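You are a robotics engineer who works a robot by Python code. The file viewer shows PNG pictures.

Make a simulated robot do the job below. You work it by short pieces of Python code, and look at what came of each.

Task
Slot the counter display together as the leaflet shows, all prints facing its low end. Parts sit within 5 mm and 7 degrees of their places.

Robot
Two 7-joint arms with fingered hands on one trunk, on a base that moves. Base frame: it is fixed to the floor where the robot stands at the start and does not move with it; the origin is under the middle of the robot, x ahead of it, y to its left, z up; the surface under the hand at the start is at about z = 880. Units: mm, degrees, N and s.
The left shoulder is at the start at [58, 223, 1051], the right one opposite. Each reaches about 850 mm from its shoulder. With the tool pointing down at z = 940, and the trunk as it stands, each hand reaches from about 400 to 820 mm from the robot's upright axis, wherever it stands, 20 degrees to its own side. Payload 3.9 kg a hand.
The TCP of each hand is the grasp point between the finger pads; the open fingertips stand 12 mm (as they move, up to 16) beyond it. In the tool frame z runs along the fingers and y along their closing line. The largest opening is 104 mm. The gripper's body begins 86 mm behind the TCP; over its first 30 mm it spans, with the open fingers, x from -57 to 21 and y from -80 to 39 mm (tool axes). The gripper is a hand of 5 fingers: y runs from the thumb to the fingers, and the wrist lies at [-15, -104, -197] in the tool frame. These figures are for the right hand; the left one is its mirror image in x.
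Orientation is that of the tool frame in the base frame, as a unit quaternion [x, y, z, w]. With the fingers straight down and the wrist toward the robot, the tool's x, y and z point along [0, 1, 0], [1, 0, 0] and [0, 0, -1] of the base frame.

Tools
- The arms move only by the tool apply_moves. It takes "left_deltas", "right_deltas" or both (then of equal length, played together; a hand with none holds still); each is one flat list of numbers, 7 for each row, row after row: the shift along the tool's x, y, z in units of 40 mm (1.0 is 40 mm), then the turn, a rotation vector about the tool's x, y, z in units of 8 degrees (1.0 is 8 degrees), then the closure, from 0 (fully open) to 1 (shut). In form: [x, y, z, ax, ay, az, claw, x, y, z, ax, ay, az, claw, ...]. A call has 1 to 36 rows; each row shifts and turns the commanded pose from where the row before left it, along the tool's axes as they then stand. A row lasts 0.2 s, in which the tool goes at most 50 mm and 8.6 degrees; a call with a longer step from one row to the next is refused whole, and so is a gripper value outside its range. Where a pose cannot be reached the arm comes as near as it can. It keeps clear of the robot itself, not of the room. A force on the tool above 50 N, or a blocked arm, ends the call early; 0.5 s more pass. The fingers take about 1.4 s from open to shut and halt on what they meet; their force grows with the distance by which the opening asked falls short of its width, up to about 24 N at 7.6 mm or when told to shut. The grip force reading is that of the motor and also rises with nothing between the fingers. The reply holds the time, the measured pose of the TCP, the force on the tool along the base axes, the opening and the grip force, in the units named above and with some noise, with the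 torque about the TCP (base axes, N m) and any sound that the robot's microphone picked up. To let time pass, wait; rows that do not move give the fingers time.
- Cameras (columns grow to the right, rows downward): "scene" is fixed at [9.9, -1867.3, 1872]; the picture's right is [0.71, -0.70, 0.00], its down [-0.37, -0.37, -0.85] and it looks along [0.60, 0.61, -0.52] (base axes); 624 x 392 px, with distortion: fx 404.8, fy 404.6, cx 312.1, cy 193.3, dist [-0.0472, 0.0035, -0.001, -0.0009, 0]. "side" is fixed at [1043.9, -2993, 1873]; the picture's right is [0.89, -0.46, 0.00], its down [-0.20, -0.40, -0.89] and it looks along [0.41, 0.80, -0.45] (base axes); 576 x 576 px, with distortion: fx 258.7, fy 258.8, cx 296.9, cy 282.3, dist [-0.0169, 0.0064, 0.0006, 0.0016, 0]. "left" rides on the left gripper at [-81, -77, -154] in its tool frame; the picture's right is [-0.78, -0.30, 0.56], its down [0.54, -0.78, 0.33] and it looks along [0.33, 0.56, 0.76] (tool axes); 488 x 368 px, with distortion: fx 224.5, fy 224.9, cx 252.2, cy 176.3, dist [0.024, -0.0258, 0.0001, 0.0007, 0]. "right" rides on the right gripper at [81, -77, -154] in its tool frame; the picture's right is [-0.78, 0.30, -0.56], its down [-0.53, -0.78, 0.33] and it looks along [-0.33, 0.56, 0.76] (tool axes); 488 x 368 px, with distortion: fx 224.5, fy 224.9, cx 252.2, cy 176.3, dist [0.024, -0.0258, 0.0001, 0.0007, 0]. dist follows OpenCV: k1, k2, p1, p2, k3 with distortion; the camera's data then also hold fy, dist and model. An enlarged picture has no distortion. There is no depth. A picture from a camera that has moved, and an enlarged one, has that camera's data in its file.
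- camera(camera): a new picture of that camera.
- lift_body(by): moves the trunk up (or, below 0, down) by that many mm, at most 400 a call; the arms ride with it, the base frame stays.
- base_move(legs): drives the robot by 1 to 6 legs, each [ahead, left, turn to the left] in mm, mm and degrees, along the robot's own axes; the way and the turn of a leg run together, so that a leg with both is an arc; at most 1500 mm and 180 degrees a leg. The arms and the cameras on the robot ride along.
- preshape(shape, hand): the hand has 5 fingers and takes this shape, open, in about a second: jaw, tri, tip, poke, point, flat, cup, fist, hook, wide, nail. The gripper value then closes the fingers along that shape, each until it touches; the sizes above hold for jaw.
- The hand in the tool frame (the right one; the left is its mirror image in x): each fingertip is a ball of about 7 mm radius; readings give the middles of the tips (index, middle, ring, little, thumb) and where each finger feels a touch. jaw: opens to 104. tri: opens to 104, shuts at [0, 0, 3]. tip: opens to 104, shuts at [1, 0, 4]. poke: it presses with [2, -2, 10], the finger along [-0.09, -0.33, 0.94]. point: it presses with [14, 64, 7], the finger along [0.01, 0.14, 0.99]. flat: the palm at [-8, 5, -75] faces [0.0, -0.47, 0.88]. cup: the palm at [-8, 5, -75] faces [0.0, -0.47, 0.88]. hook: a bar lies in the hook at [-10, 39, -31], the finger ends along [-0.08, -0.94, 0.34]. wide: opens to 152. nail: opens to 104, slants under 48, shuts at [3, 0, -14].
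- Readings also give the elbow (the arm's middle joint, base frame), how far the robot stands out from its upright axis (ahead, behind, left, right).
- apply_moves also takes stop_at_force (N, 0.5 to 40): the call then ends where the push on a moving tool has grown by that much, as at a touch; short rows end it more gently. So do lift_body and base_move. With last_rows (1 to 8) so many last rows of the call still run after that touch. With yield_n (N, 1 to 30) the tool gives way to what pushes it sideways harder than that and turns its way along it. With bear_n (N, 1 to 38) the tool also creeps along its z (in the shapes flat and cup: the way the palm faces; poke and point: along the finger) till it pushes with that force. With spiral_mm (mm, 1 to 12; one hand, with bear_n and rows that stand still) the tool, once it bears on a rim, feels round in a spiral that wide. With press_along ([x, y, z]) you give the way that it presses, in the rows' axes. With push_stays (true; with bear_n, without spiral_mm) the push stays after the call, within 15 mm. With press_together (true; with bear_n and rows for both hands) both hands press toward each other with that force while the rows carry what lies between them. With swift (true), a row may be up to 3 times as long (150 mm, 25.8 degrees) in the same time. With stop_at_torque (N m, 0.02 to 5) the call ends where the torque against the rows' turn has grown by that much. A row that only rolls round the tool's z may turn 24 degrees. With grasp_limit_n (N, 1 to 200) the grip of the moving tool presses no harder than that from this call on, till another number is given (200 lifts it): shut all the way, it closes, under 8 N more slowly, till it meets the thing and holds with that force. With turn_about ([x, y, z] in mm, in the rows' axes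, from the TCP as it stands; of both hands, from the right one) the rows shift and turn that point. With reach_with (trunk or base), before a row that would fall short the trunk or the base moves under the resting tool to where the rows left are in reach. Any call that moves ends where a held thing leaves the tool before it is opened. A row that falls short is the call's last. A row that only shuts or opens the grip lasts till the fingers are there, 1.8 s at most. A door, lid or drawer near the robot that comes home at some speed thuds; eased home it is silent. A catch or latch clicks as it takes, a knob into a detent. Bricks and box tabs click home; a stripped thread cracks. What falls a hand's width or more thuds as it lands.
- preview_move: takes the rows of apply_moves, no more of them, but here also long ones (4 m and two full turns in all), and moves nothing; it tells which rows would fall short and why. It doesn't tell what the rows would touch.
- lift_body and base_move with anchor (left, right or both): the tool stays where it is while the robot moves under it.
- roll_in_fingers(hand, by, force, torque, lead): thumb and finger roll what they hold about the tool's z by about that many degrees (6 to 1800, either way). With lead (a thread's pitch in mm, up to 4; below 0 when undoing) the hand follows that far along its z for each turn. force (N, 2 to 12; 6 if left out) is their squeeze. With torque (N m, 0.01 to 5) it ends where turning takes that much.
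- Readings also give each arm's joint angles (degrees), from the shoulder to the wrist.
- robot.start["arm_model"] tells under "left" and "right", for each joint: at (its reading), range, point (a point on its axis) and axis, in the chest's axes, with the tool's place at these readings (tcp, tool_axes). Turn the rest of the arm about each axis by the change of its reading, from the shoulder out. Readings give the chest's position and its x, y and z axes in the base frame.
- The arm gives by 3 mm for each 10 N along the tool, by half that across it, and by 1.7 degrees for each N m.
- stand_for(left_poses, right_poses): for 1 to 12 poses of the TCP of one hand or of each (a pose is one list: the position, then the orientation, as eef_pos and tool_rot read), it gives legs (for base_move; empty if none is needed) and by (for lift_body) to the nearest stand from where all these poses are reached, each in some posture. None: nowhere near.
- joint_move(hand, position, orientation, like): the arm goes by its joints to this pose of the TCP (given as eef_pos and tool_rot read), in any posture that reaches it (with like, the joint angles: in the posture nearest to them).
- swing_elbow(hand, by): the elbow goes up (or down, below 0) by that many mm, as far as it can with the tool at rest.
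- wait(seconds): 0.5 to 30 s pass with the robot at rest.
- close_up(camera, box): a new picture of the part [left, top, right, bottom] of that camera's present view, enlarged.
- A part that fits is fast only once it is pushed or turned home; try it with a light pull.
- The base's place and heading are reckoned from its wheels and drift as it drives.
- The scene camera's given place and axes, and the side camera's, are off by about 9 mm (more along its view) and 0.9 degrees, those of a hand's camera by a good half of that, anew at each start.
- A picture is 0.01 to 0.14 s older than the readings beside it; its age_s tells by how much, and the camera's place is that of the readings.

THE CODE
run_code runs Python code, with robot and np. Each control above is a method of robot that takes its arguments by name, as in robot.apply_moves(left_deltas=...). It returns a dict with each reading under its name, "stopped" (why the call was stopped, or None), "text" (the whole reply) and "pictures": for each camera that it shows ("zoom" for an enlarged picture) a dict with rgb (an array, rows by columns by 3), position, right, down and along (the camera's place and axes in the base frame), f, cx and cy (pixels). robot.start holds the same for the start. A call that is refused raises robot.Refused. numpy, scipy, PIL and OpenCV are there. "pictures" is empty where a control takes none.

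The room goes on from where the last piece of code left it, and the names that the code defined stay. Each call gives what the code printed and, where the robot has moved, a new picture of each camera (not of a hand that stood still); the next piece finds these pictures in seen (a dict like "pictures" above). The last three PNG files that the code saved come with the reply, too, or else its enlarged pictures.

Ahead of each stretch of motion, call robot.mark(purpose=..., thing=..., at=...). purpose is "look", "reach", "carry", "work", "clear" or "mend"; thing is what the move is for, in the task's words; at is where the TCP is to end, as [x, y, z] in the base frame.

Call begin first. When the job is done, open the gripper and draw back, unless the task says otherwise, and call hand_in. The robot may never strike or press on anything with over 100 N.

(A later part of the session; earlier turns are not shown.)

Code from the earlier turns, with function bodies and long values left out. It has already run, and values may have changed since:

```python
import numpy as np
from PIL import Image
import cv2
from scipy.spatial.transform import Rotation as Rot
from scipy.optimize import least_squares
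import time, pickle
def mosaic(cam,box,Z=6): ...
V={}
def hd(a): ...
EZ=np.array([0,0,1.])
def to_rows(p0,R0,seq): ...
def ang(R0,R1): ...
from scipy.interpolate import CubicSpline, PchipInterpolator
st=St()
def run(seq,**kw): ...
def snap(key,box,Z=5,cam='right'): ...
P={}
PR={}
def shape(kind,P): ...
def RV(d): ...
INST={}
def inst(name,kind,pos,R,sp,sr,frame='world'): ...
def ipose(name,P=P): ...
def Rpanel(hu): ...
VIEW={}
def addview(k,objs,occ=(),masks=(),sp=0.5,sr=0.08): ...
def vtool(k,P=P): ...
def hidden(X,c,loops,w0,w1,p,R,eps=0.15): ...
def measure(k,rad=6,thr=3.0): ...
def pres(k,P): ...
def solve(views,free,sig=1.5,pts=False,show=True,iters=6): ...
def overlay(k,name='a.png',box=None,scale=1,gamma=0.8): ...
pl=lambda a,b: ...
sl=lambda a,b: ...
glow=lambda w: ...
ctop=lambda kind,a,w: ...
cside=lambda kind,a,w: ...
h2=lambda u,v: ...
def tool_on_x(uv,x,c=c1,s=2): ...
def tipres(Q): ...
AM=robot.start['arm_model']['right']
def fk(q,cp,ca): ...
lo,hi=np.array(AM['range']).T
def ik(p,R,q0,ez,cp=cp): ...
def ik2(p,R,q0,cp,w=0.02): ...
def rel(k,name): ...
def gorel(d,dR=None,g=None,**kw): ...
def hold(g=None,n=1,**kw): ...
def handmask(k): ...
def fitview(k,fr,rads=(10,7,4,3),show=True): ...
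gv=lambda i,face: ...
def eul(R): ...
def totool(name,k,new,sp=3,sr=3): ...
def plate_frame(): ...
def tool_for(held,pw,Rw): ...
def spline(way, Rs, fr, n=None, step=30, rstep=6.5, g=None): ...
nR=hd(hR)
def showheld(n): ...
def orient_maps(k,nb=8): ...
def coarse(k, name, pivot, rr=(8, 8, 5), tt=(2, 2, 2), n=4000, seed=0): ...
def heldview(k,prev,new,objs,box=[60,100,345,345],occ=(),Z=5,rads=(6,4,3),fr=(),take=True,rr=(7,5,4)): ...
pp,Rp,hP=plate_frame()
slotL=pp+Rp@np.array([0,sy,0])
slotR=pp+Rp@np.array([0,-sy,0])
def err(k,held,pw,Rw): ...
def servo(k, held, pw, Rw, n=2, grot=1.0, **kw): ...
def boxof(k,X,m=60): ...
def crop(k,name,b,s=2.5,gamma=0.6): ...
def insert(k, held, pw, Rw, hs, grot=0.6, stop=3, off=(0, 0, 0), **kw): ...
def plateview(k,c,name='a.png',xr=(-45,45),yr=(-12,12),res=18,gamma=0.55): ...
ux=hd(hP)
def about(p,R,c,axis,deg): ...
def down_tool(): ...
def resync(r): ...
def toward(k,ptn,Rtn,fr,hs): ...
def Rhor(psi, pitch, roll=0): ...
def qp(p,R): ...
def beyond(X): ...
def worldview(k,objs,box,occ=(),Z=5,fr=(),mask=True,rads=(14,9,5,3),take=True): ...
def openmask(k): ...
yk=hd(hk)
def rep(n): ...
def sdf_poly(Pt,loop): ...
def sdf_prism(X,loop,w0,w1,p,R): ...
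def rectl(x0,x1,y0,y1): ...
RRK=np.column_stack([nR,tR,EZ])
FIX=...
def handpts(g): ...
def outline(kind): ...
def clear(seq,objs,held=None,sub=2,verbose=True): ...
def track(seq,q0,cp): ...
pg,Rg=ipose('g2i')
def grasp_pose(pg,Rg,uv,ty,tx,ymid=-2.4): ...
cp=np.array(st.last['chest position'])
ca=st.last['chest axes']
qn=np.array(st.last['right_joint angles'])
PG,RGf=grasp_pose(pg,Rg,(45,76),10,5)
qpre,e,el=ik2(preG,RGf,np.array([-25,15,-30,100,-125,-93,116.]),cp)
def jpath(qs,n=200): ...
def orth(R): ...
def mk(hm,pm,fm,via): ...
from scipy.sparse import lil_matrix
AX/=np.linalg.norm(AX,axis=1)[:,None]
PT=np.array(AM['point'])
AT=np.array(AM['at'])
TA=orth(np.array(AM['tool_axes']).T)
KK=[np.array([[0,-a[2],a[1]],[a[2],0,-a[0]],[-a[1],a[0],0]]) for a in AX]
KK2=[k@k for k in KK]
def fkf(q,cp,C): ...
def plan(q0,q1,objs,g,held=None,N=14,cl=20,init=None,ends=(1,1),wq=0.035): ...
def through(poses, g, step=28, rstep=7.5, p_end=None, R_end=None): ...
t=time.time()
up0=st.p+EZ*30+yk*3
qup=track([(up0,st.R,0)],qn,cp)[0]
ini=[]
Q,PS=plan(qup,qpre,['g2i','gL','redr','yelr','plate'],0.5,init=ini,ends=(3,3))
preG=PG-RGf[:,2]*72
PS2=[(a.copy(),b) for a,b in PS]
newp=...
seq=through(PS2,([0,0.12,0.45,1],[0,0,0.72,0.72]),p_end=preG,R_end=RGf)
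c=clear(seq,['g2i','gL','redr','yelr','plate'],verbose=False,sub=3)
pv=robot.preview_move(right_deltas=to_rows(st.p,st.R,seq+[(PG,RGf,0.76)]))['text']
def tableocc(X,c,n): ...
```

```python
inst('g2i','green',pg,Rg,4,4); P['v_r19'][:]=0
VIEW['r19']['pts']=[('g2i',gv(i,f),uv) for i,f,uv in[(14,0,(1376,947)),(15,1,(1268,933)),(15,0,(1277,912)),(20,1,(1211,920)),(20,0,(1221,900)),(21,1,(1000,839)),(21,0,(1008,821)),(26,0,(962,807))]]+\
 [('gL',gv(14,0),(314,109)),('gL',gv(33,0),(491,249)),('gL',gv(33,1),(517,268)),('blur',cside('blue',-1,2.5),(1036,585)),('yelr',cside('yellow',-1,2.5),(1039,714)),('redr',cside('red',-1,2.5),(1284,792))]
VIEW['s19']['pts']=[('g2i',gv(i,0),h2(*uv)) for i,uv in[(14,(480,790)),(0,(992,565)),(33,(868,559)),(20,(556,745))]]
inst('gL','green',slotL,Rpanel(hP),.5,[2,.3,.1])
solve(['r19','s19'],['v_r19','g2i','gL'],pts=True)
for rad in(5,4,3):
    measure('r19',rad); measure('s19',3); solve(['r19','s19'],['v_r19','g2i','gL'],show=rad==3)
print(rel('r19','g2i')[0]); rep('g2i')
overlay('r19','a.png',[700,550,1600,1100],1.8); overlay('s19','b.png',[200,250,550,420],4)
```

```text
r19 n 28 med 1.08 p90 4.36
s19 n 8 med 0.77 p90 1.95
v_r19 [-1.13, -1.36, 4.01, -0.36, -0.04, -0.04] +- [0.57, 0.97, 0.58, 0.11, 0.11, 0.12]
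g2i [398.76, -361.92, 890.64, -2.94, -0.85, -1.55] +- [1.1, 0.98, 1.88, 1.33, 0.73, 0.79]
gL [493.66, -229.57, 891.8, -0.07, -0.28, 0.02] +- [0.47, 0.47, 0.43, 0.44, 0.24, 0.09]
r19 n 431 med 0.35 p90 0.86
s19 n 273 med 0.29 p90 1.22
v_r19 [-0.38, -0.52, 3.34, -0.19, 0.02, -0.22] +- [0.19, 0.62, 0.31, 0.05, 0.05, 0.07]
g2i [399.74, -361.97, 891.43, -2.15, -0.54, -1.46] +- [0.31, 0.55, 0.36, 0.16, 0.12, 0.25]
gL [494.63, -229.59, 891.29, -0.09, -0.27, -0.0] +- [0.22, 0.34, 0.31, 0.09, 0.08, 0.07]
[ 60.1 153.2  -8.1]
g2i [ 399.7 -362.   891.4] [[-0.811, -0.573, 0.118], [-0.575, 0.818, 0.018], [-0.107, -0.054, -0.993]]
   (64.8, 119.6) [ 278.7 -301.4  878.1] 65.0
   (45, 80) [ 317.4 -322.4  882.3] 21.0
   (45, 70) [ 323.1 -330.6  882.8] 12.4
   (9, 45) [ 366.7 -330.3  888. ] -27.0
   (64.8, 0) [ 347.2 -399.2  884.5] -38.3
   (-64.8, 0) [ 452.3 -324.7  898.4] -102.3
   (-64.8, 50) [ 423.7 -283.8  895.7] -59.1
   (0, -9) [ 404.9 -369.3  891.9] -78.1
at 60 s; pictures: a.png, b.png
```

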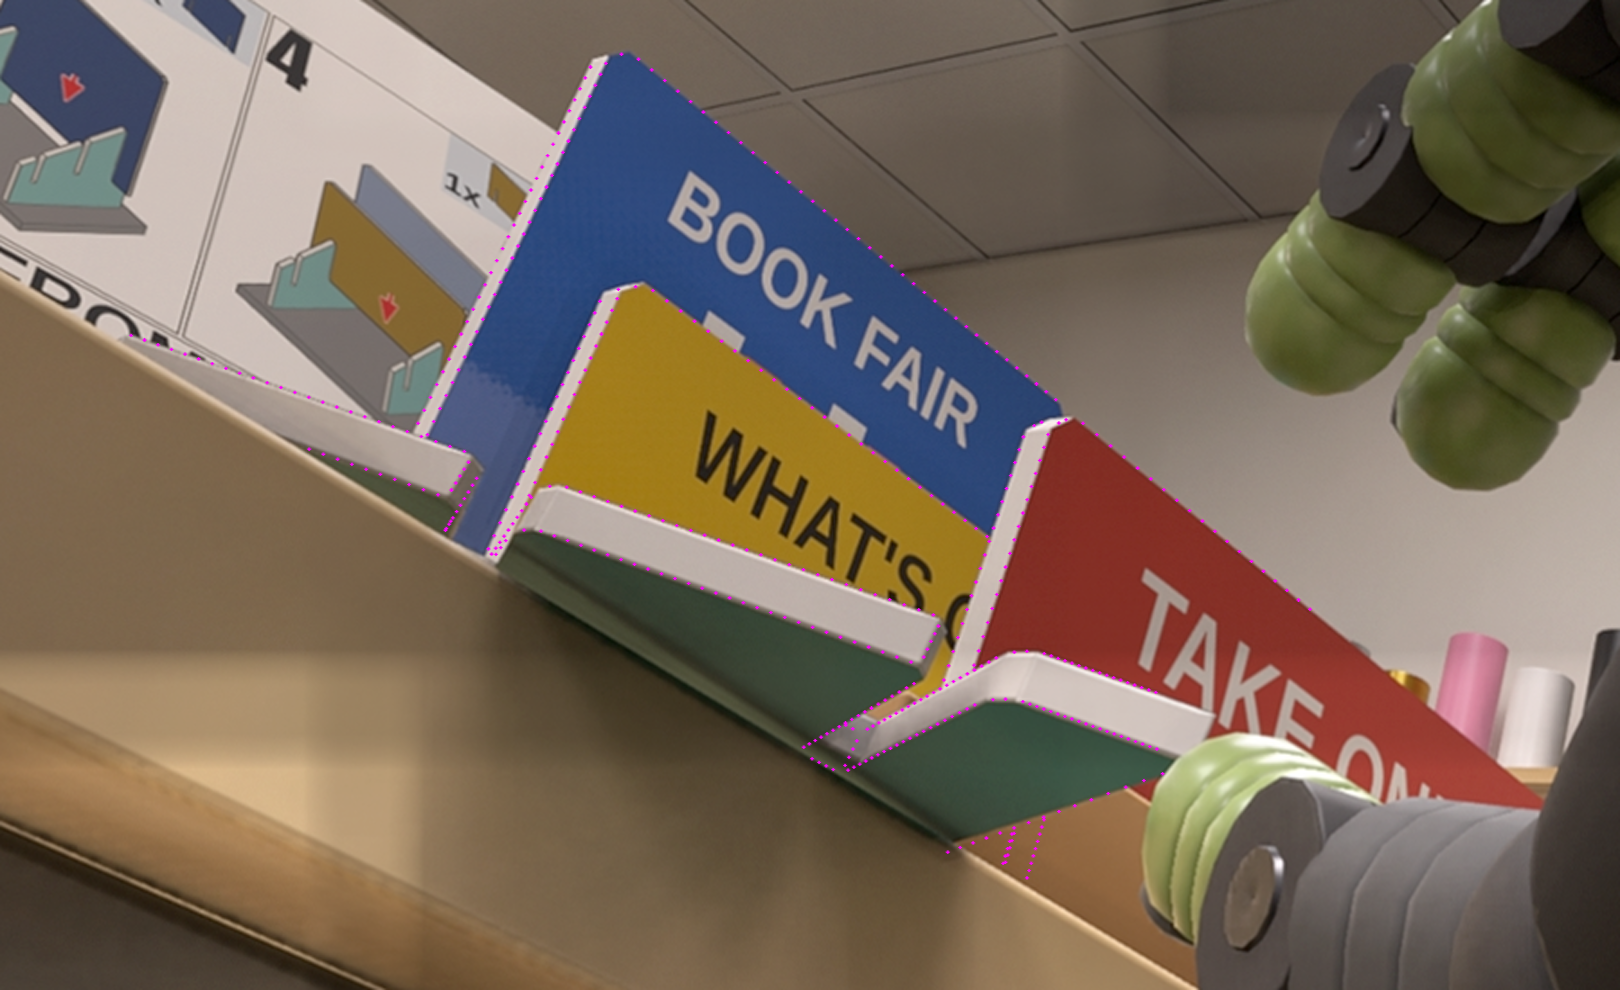

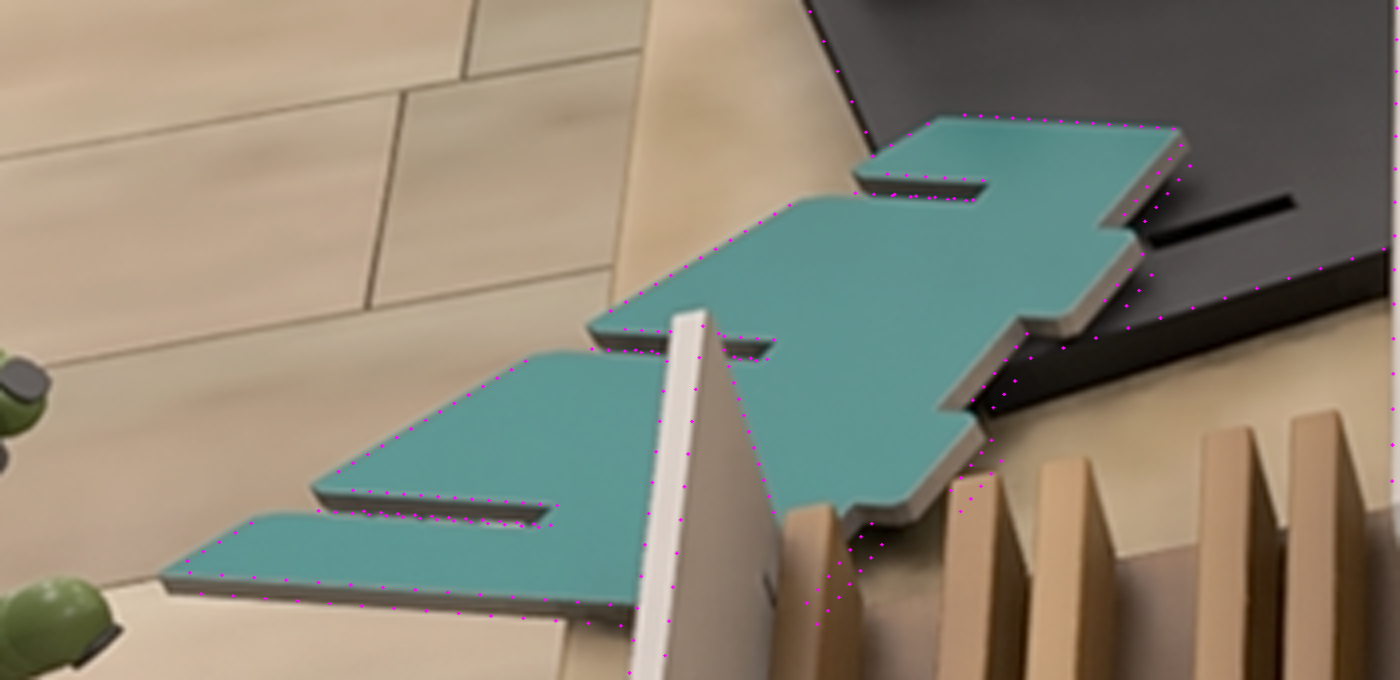

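```python
VIEW['s19']['objs']=['plate','g2i','gL','redr','yelr','blur']
VIEW['s19']['masks']=[np.array([(375,372),(450,365),(450,420),(375,420)],float)]
P['g2i'][:3]+=ipose('g2i')[1][:,1]*2
VIEW['r19']['occ']=[lambda X,c,n:(n=='g2i')&(beyond(X)<1.0),tableocc]
solve(['r19'],['v_r19'],show=False)
for rad in(4,3,3):
    measure('r19',rad+1); measure('s19',3); solve(['r19','s19'],['v_r19','g2i','gL'],show=False)
solve(['r19','s19'],['v_r19','g2i','gL'])
print(rel('r19','g2i')[0]); rep('g2i')
pg,Rg=ipose('g2i'); PG,RGf=grasp_pose(pg,Rg,(45,77),10,4)
pt,Rt=vtool('r19'); print(PG-pt,eul(RGf@Rt.T), Rt.T@(PG-pt))
overlay('s19','b.png',[200,250,550,420],4)
```

```text
r19 n 405 med 0.32 p90 0.92
s19 n 266 med 0.28 p90 1.04
v_r19 [-0.38, -0.69, 3.29, -0.2, 0.01, -0.2] +- [0.2, 0.67, 0.32, 0.05, 0.05, 0.07]
g2i [399.8, -360.89, 890.93, -2.21, -0.35, -1.79] +- [0.36, 0.68, 0.44, 0.21, 0.15, 0.3]
gL [494.61, -229.68, 891.27, -0.11, -0.25, 0.01] +- [0.22, 0.37, 0.32, 0.09, 0.08, 0.07]
[ 59.9 152.5  -8.2]
g2i [ 399.8 -360.9  890.9] [[-0.808, -0.578, 0.115], [-0.58, 0.815, 0.017], [-0.103, -0.053, -0.993]]
   (64.8, 119.6) [ 278.3 -301.   877.9] 65.5
   (45, 80) [ 317.2 -321.8  882. ] 21.4
   (45, 70) [ 323.  -330.   882.6] 12.8
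   (9, 45) [ 366.5 -329.5  887.6] -26.5
   (64.8, 0) [ 347.4 -398.5  884.2] -38.2
   (-64.8, 0) [ 452.2 -323.3  897.6] -101.6
   (-64.8, 50) [ 423.3 -282.6  895. ] -58.2
   (0, -9) [ 405.  -368.2  891.4] -77.7
[ 54.  -50.4  -0.2] [1.2 0.2 2.2] [ 4.3 -1.9 73.7]
at 60 s; pictures: b.png
```

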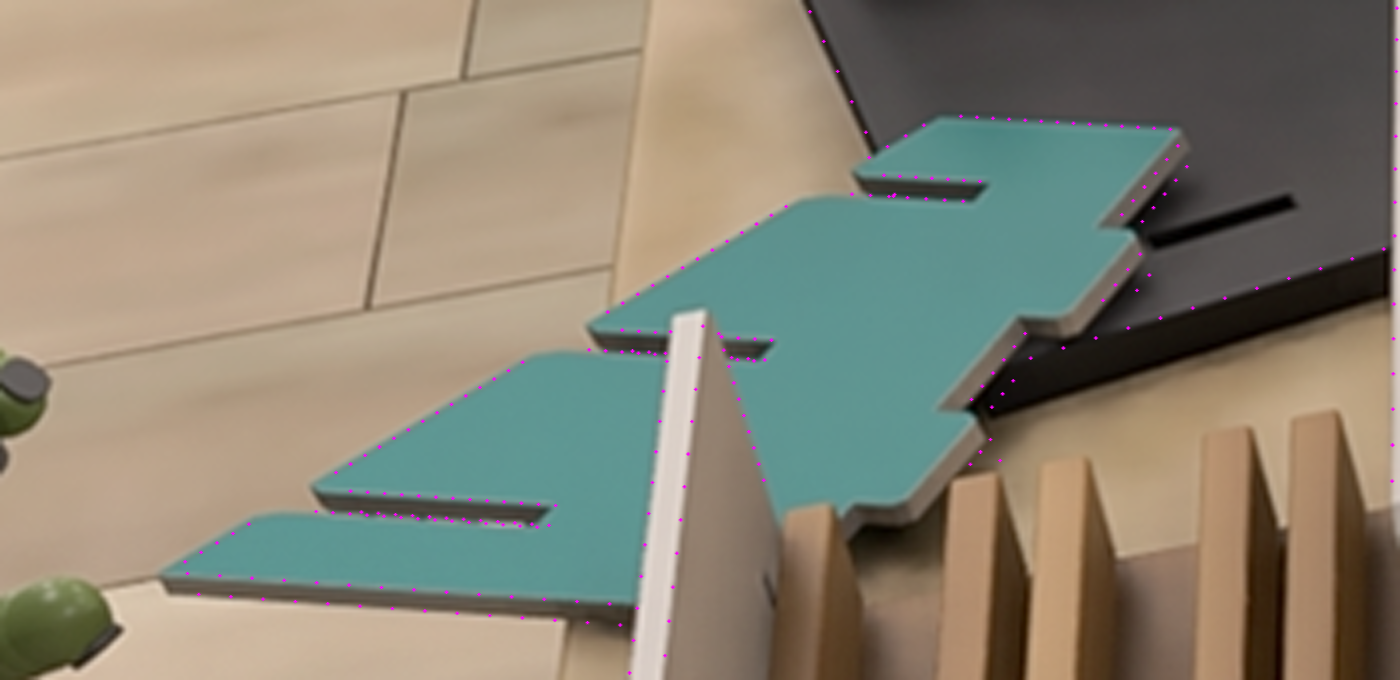

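```python
d=PG-pt; dR=eul(RGf@Rt.T); zf=RGf[:,2]; dl=d-zf*(d@zf)
seq=[(st.p+dl*a+zf*s,RV(dR*a)@st.R,0.74) for a,s in((0.5,7),(1,19),(1,32),(1,44),(1,50))]
r=run(seq,stop_at_force=4); print(r['right_joint angles'],r.get('right_touch'),r['right_fingertips'])
snap('r20',[20,80,310,290],6)
V['s20']=mosaic('scene',[55,205,135,262],6)
addview('r20',['g2i','gL','redr','yelr','blur'],VIEW['r19']['occ'],[handmask('r20')],sp=2.5,sr=0.2)
P['v_r20']=P['v_r19'].copy(); PR['v_r20'][0][:]=P['v_r19']
VIEW['r20']['objs']=['gL','redr','yelr','blur']; VIEW['r20']['occ']=VIEW['r20']['occ']+['g2i']
fitview('r20',['v_r20'],(10,6,4,3))
VIEW['r20']['objs'].append('g2i'); VIEW['r20']['occ']=VIEW['r19']['occ']
for rad in(7,5,4,3):
    measure('r20',rad); solve(['r19','s19','r20'],['v_r19','v_r20','g2i','gL'],show=rad==3)
print(rel('r20','g2i')[0])
overlay('r20','a.png')
im=Image.fromarray(V['s20']['rgb']); im.resize((im.width*2,im.height*2),Image.LANCZOS).save('b.png')
```

```text
t 62.9 stopped None | p [ 301.3 -305.4  882. ] cmd [ 302.5 -305.   881.6] dR [0.01, 0.03, -0.01] | F [0.0, -0.3, 0.1] T [-0.01, 0.01, 0.02] | open 27.2 grip 0.1
[-17.7, 20.3, -32.8, 94.7, -120.3, -98.0, 118.2] None [[8.2, 18.8, 4.1], [-9.2, 20.6, 3.6], [-24.7, -6.8, -54.8], [-36.4, -9.1, -61.6], [-0.5, -22.0, 2.7]]
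r20 n 289 med 0.29 p90 0.71
v_r20 [0.04, -1.68, 3.32, -0.11, 0.04, -0.21] +- [0.12, 0.07, 0.2, 0.02, 0.06, 0.02]
r19 n 405 med 0.28 p90 0.84
s19 n 266 med 0.27 p90 1.05
r20 n 365 med 0.33 p90 0.79
v_r19 [-0.41, -0.04, 2.98, -0.19, -0.01, -0.26] +- [0.17, 0.47, 0.25, 0.04, 0.05, 0.05]
v_r20 [0.03, -1.1, 3.08, -0.1, 0.04, -0.28] +- [0.16, 0.42, 0.23, 0.04, 0.05, 0.05]
g2i [400.02, -360.92, 890.86, -2.24, -0.4, -1.85] +- [0.32, 0.6, 0.41, 0.21, 0.12, 0.24]
gL [494.75, -229.32, 891.1, -0.06, -0.3, 0.03] +- [0.19, 0.27, 0.27, 0.07, 0.06, 0.06]
[ 49.6 103.8  -4.4]
at 63 s; pictures: scene, right, side, a.png, b.png
```

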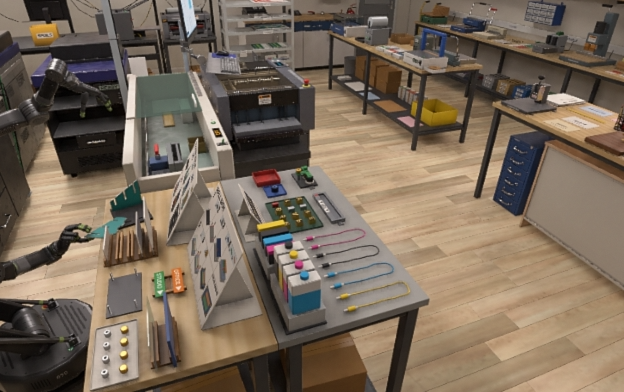

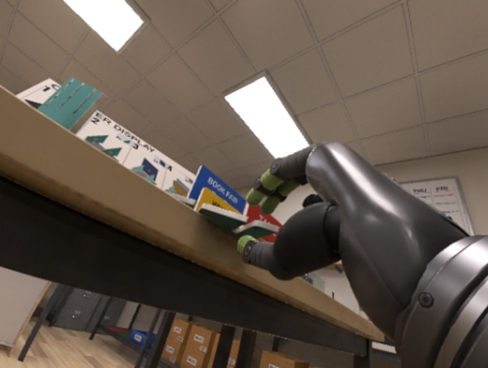

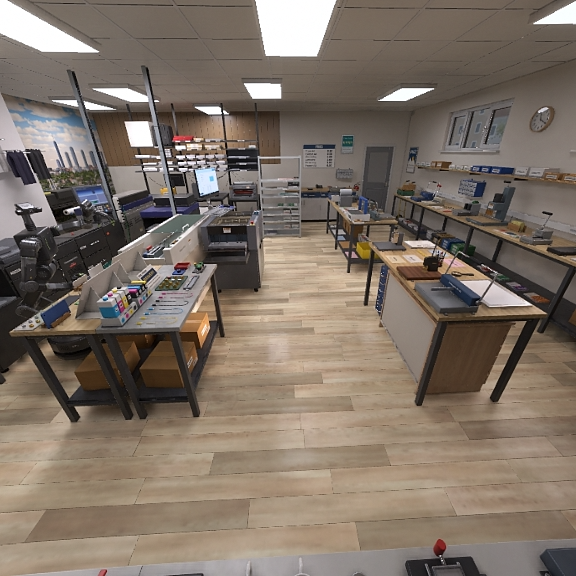

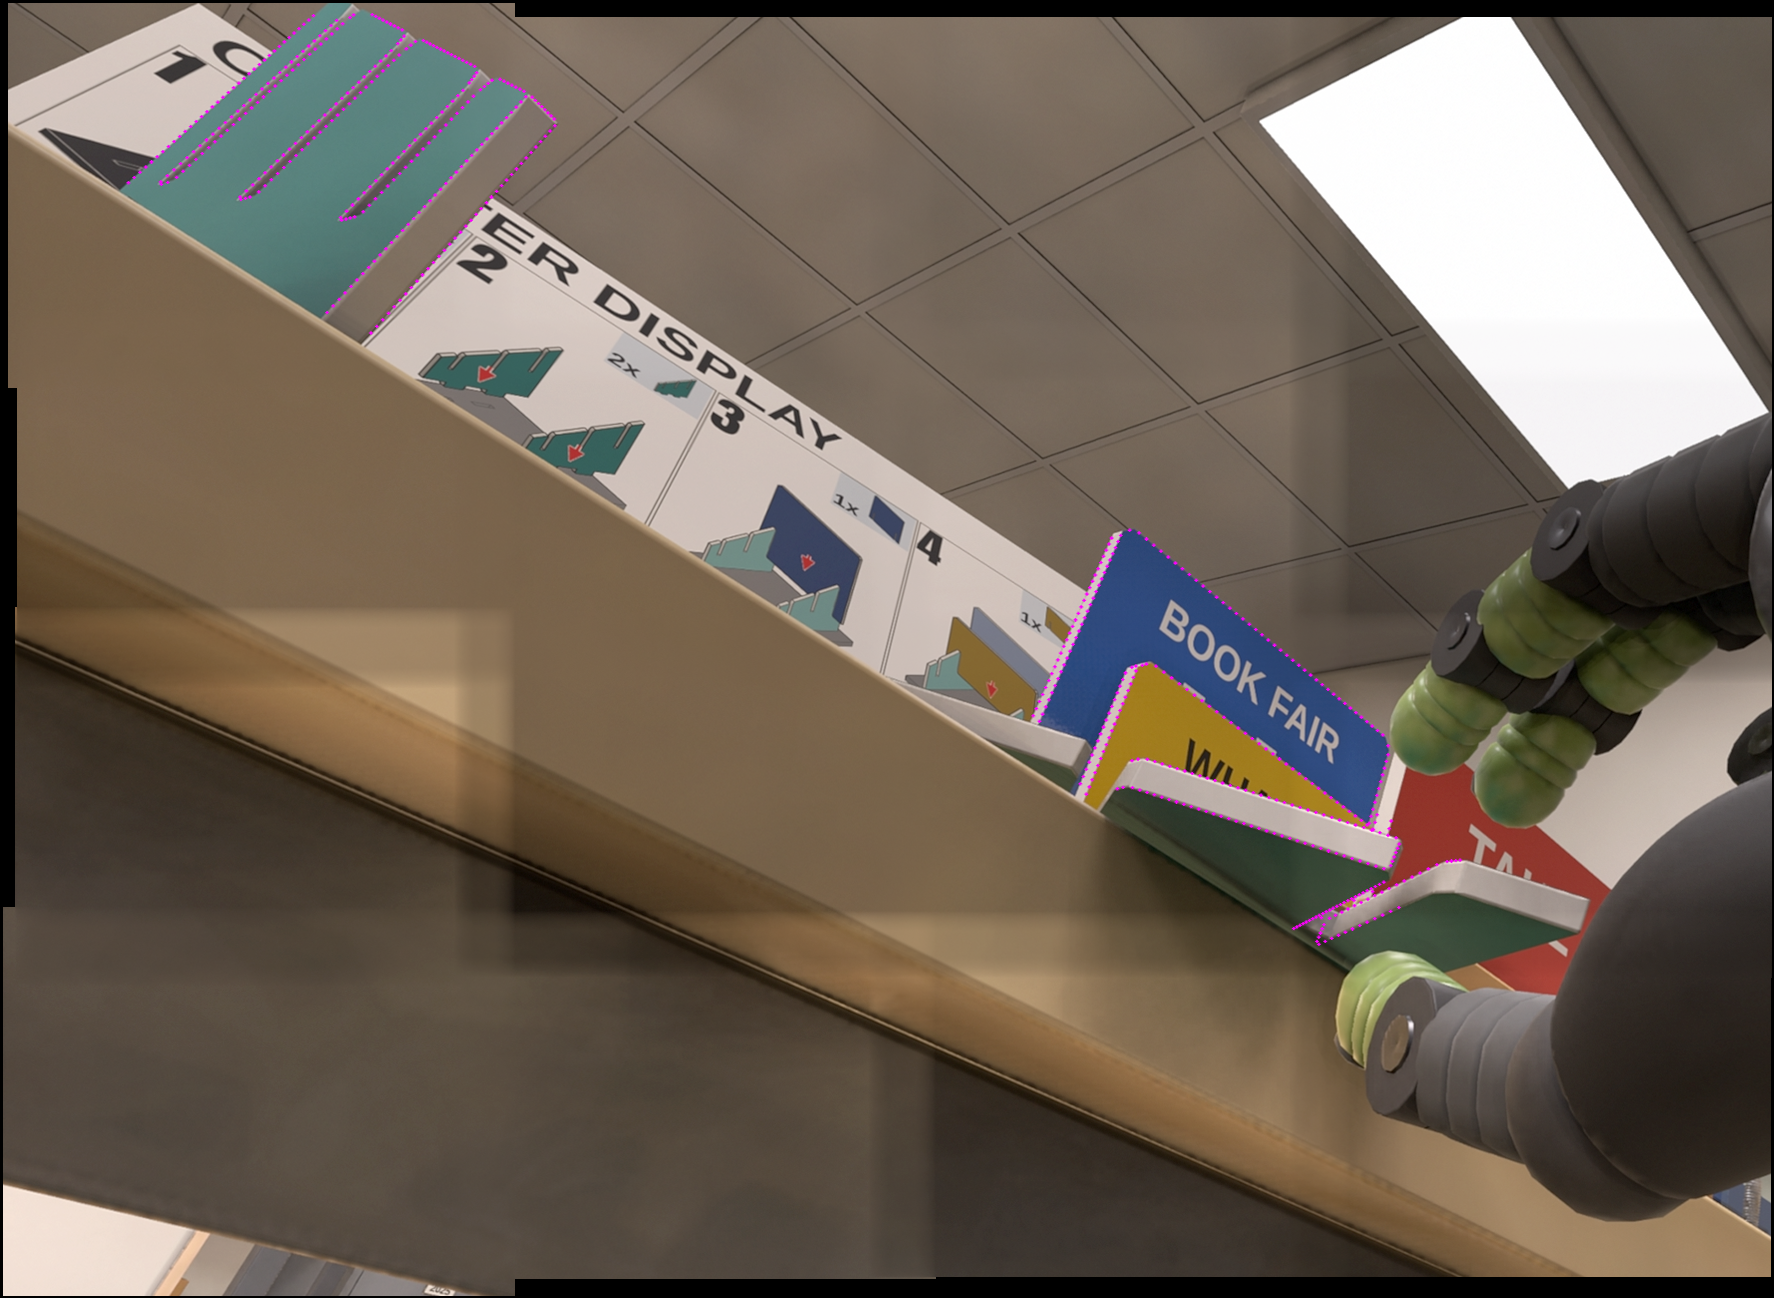

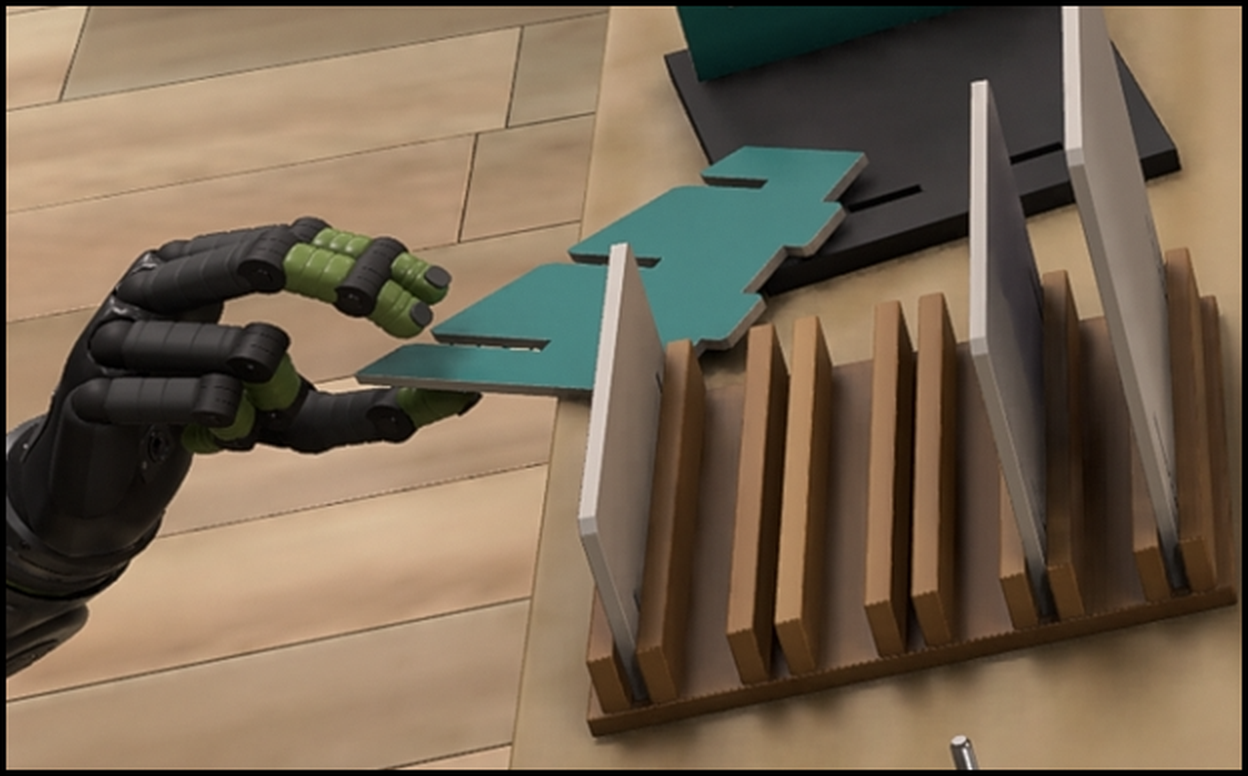

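```python
pg,Rg=ipose('g2i'); PG,RGf=grasp_pose(pg,Rg,(45.3,78.5),10,4)
pt,Rt=vtool('r20'); d=PG-pt; print(Rt.T@d,eul(RGf@Rt.T))
r=run([(st.p+d*s,st.R,g) for s,g in((0.25,0.76),(0.55,0.79),(0.85,0.81),(1,0.82))],stop_at_force=4); print(r.get('right_touch'),r['right_fingertips'])
if r['stopped'] is None:
    r=hold(1.0,grasp_limit_n=12); print(r.get('right_touch'),r['right_fingertips'],r.get('right_mean force'))
snap('r21',[20,60,310,290],6)
V['s21']=mosaic('scene',[55,205,135,262],6)
Image.fromarray(V['r21']['rgb']).save('a.png')
im=Image.fromarray(V['s21']['rgb']); im.resize((im.width*2,im.height*2),Image.LANCZOS).save('b.png')
```

```text
[-0.  -0.2 22.4] [-0.  -0.   0.2]
t 64.4 stopped None | p [ 315.7 -320.6  881.8] cmd [ 318.4 -320.7  881.4] dR [0.15, -0.08, -0.04] | F [-0.2, 0.2, 0.8] T [-0.01, 0.01, -0.03] | open 16.5 grip 0.2
None [[8.9, 16.4, 4.5], [-8.6, 17.5, 4.3], [-25.2, -6.9, -55.4], [-35.9, -8.3, -61.5], [0.7, -15.1, 3.2]]
t 65.5 stopped None | p [ 315.5 -320.3  881.9] cmd [ 318.4 -320.7  881.4] dR [0.15, -0.08, -0.04] | F [0.9, -0.3, 0.7] T [-0.03, 0.01, 0.01] | open 1.2 grip 12.0
[[7.3, 1.8, 4.8], [-8.6, 1.4, 5.4], None, None, [0.9, -4.2, 1.8]] [[8.3, 6.0, 3.8], [-7.6, 6.6, 3.9], [-25.4, -7.2, -57.5], [-36.0, -9.0, -64.1], [-0.4, -9.2, 2.9]] [-0.06, -0.11, 0.26]
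at 65 s; pictures: scene, right, side, a.png, b.png
```

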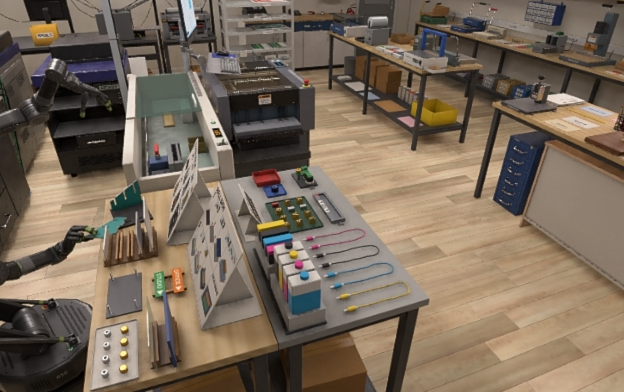

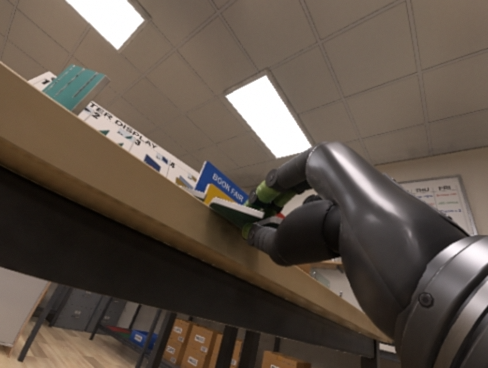

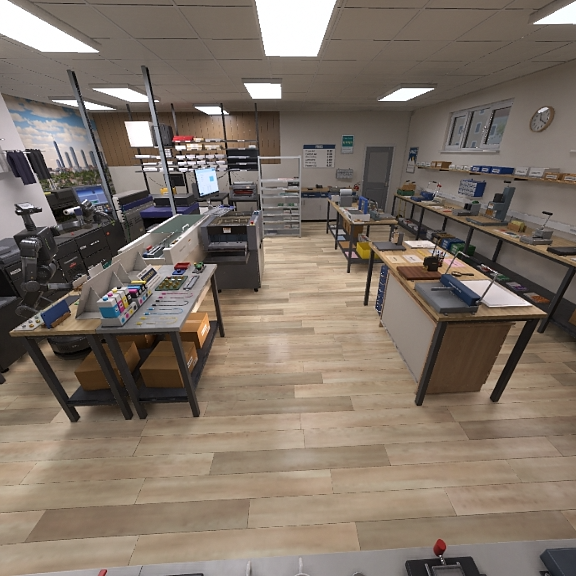

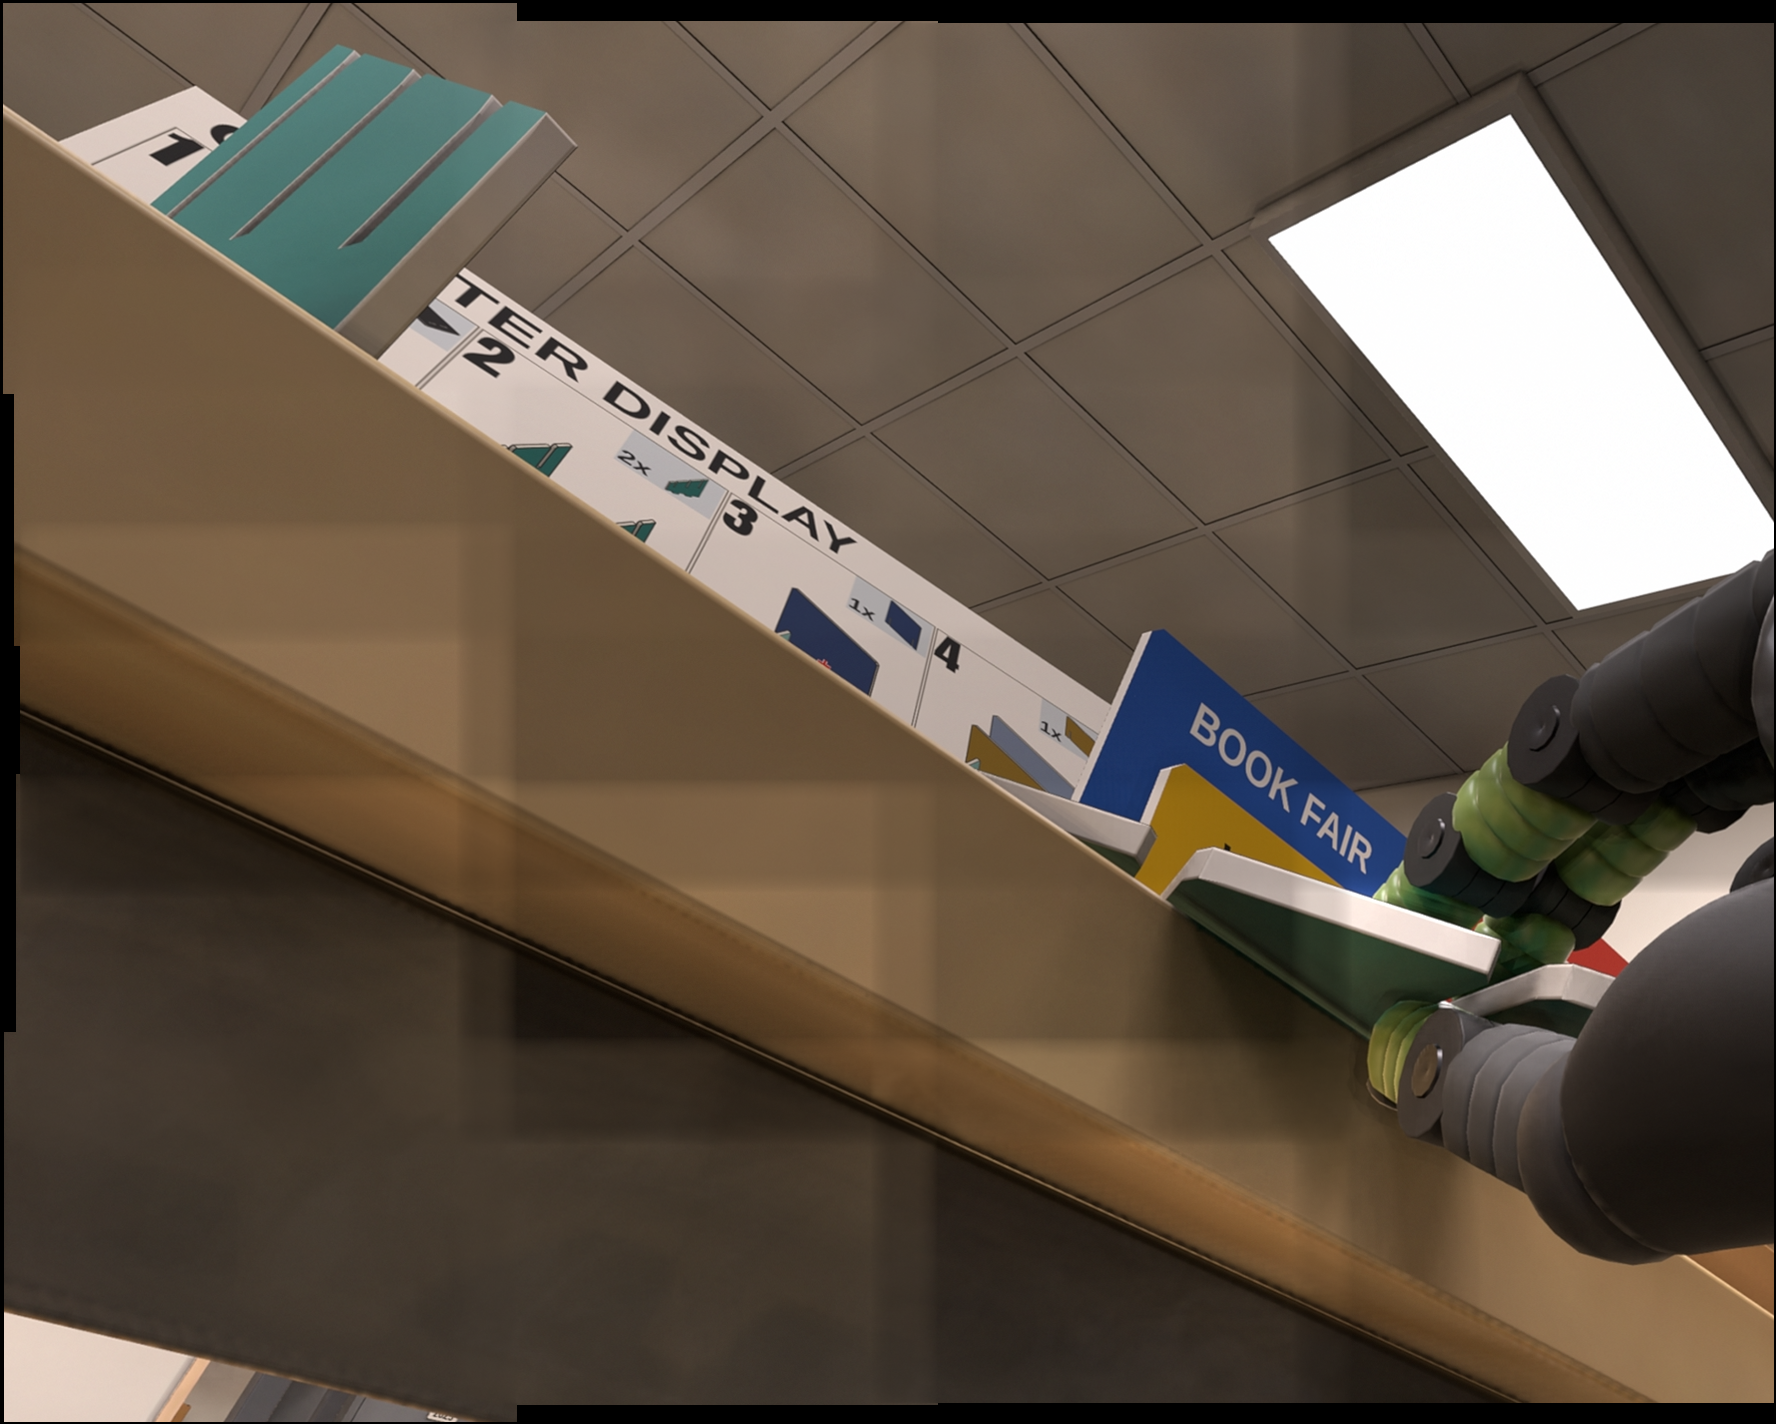

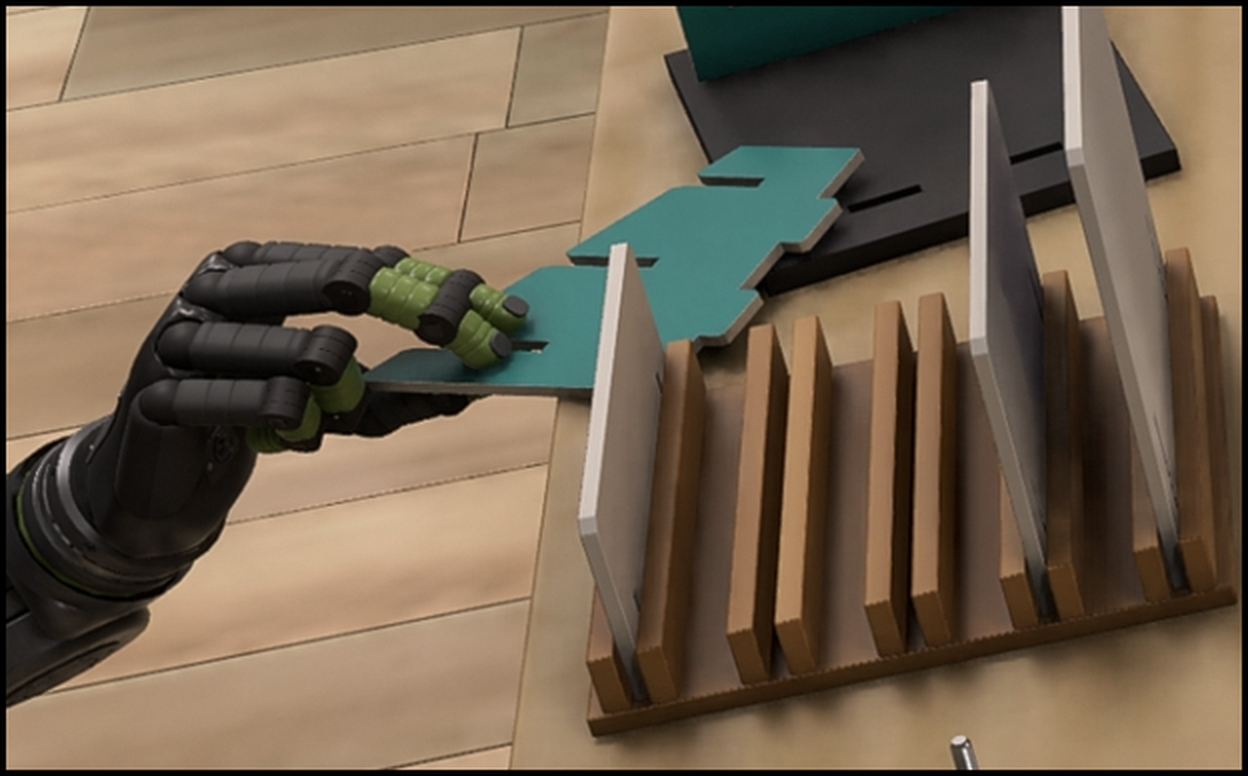

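```python
pg,Rg=ipose('g2i'); Rt=RGf
inst('h21','green',Rt.T@(pg-PG),Rt.T@Rg,4,4,'tool'); showheld('h21')
robot.mark(purpose='carry',thing='fallen green side panel for the right slots',at=(slotR+ux*45+EZ*82).tolist())
r=run([(st.p+EZ*s+hd(10)*a,st.R,1.0) for s,a in((4,0),(11,1),(19,4),(25,8),(28,10))]); print(r.get('right_touch'),r['right_fingertips'])
V['s22']=mosaic('scene',[55,195,135,262],6)
im=Image.fromarray(V['s22']['rgb']); im.resize((im.width*2,im.height*2),Image.LANCZOS).save('b.png')
heldview('r22','h21','h22',[],box=[60,100,310,290],Z=6,occ=[tableocc],rr=(8,4,8))
overlay('r22','a.png')
```

```text
h21 TCP in panel [45.88, 81.77, -2.64] turn in tool [-3.99, -10.0, 0.35]
t 67.0 stopped None | p [ 327.3 -319.6  910.3] cmd [ 328.3 -319.   909.4] dR [0.09, 0.07, -0.18] | F [0.2, -0.2, -0.6] T [0.02, 0.06, -0.01] | open 1.4 grip 11.8
[[8.7, 2.4, 4.0], [-7.8, 2.2, 4.4], None, None, [0.9, -2.9, 2.8]] [[7.6, 6.7, 4.3], [-7.6, 6.6, 3.9], [-24.9, -4.0, -65.2], [-36.9, -5.0, -71.4], [0.4, -7.7, 1.4]]
coarse h22 1.33 [-0.1  1.  -3.   7.5 -2.3  0.4]
r22 n 208 med 0.54 p90 1.44
v_r22 [0.0, 0.0, 0.0, -0.0, 0.0, -0.0] +- [1.5, 1.5, 1.5, 0.15, 0.15, 0.15]
h22 [27.37, -6.58, 86.65, 0.01, 0.05, 0.07] +- [0.08, 0.11, 0.28, 0.09, 0.07, 0.11]
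h22 TCP in panel [45.36, 79.0, -1.42] turn in tool [3.55, -12.39, -0.02]
at 67 s; pictures: scene, right, side, b.png, a.png
```

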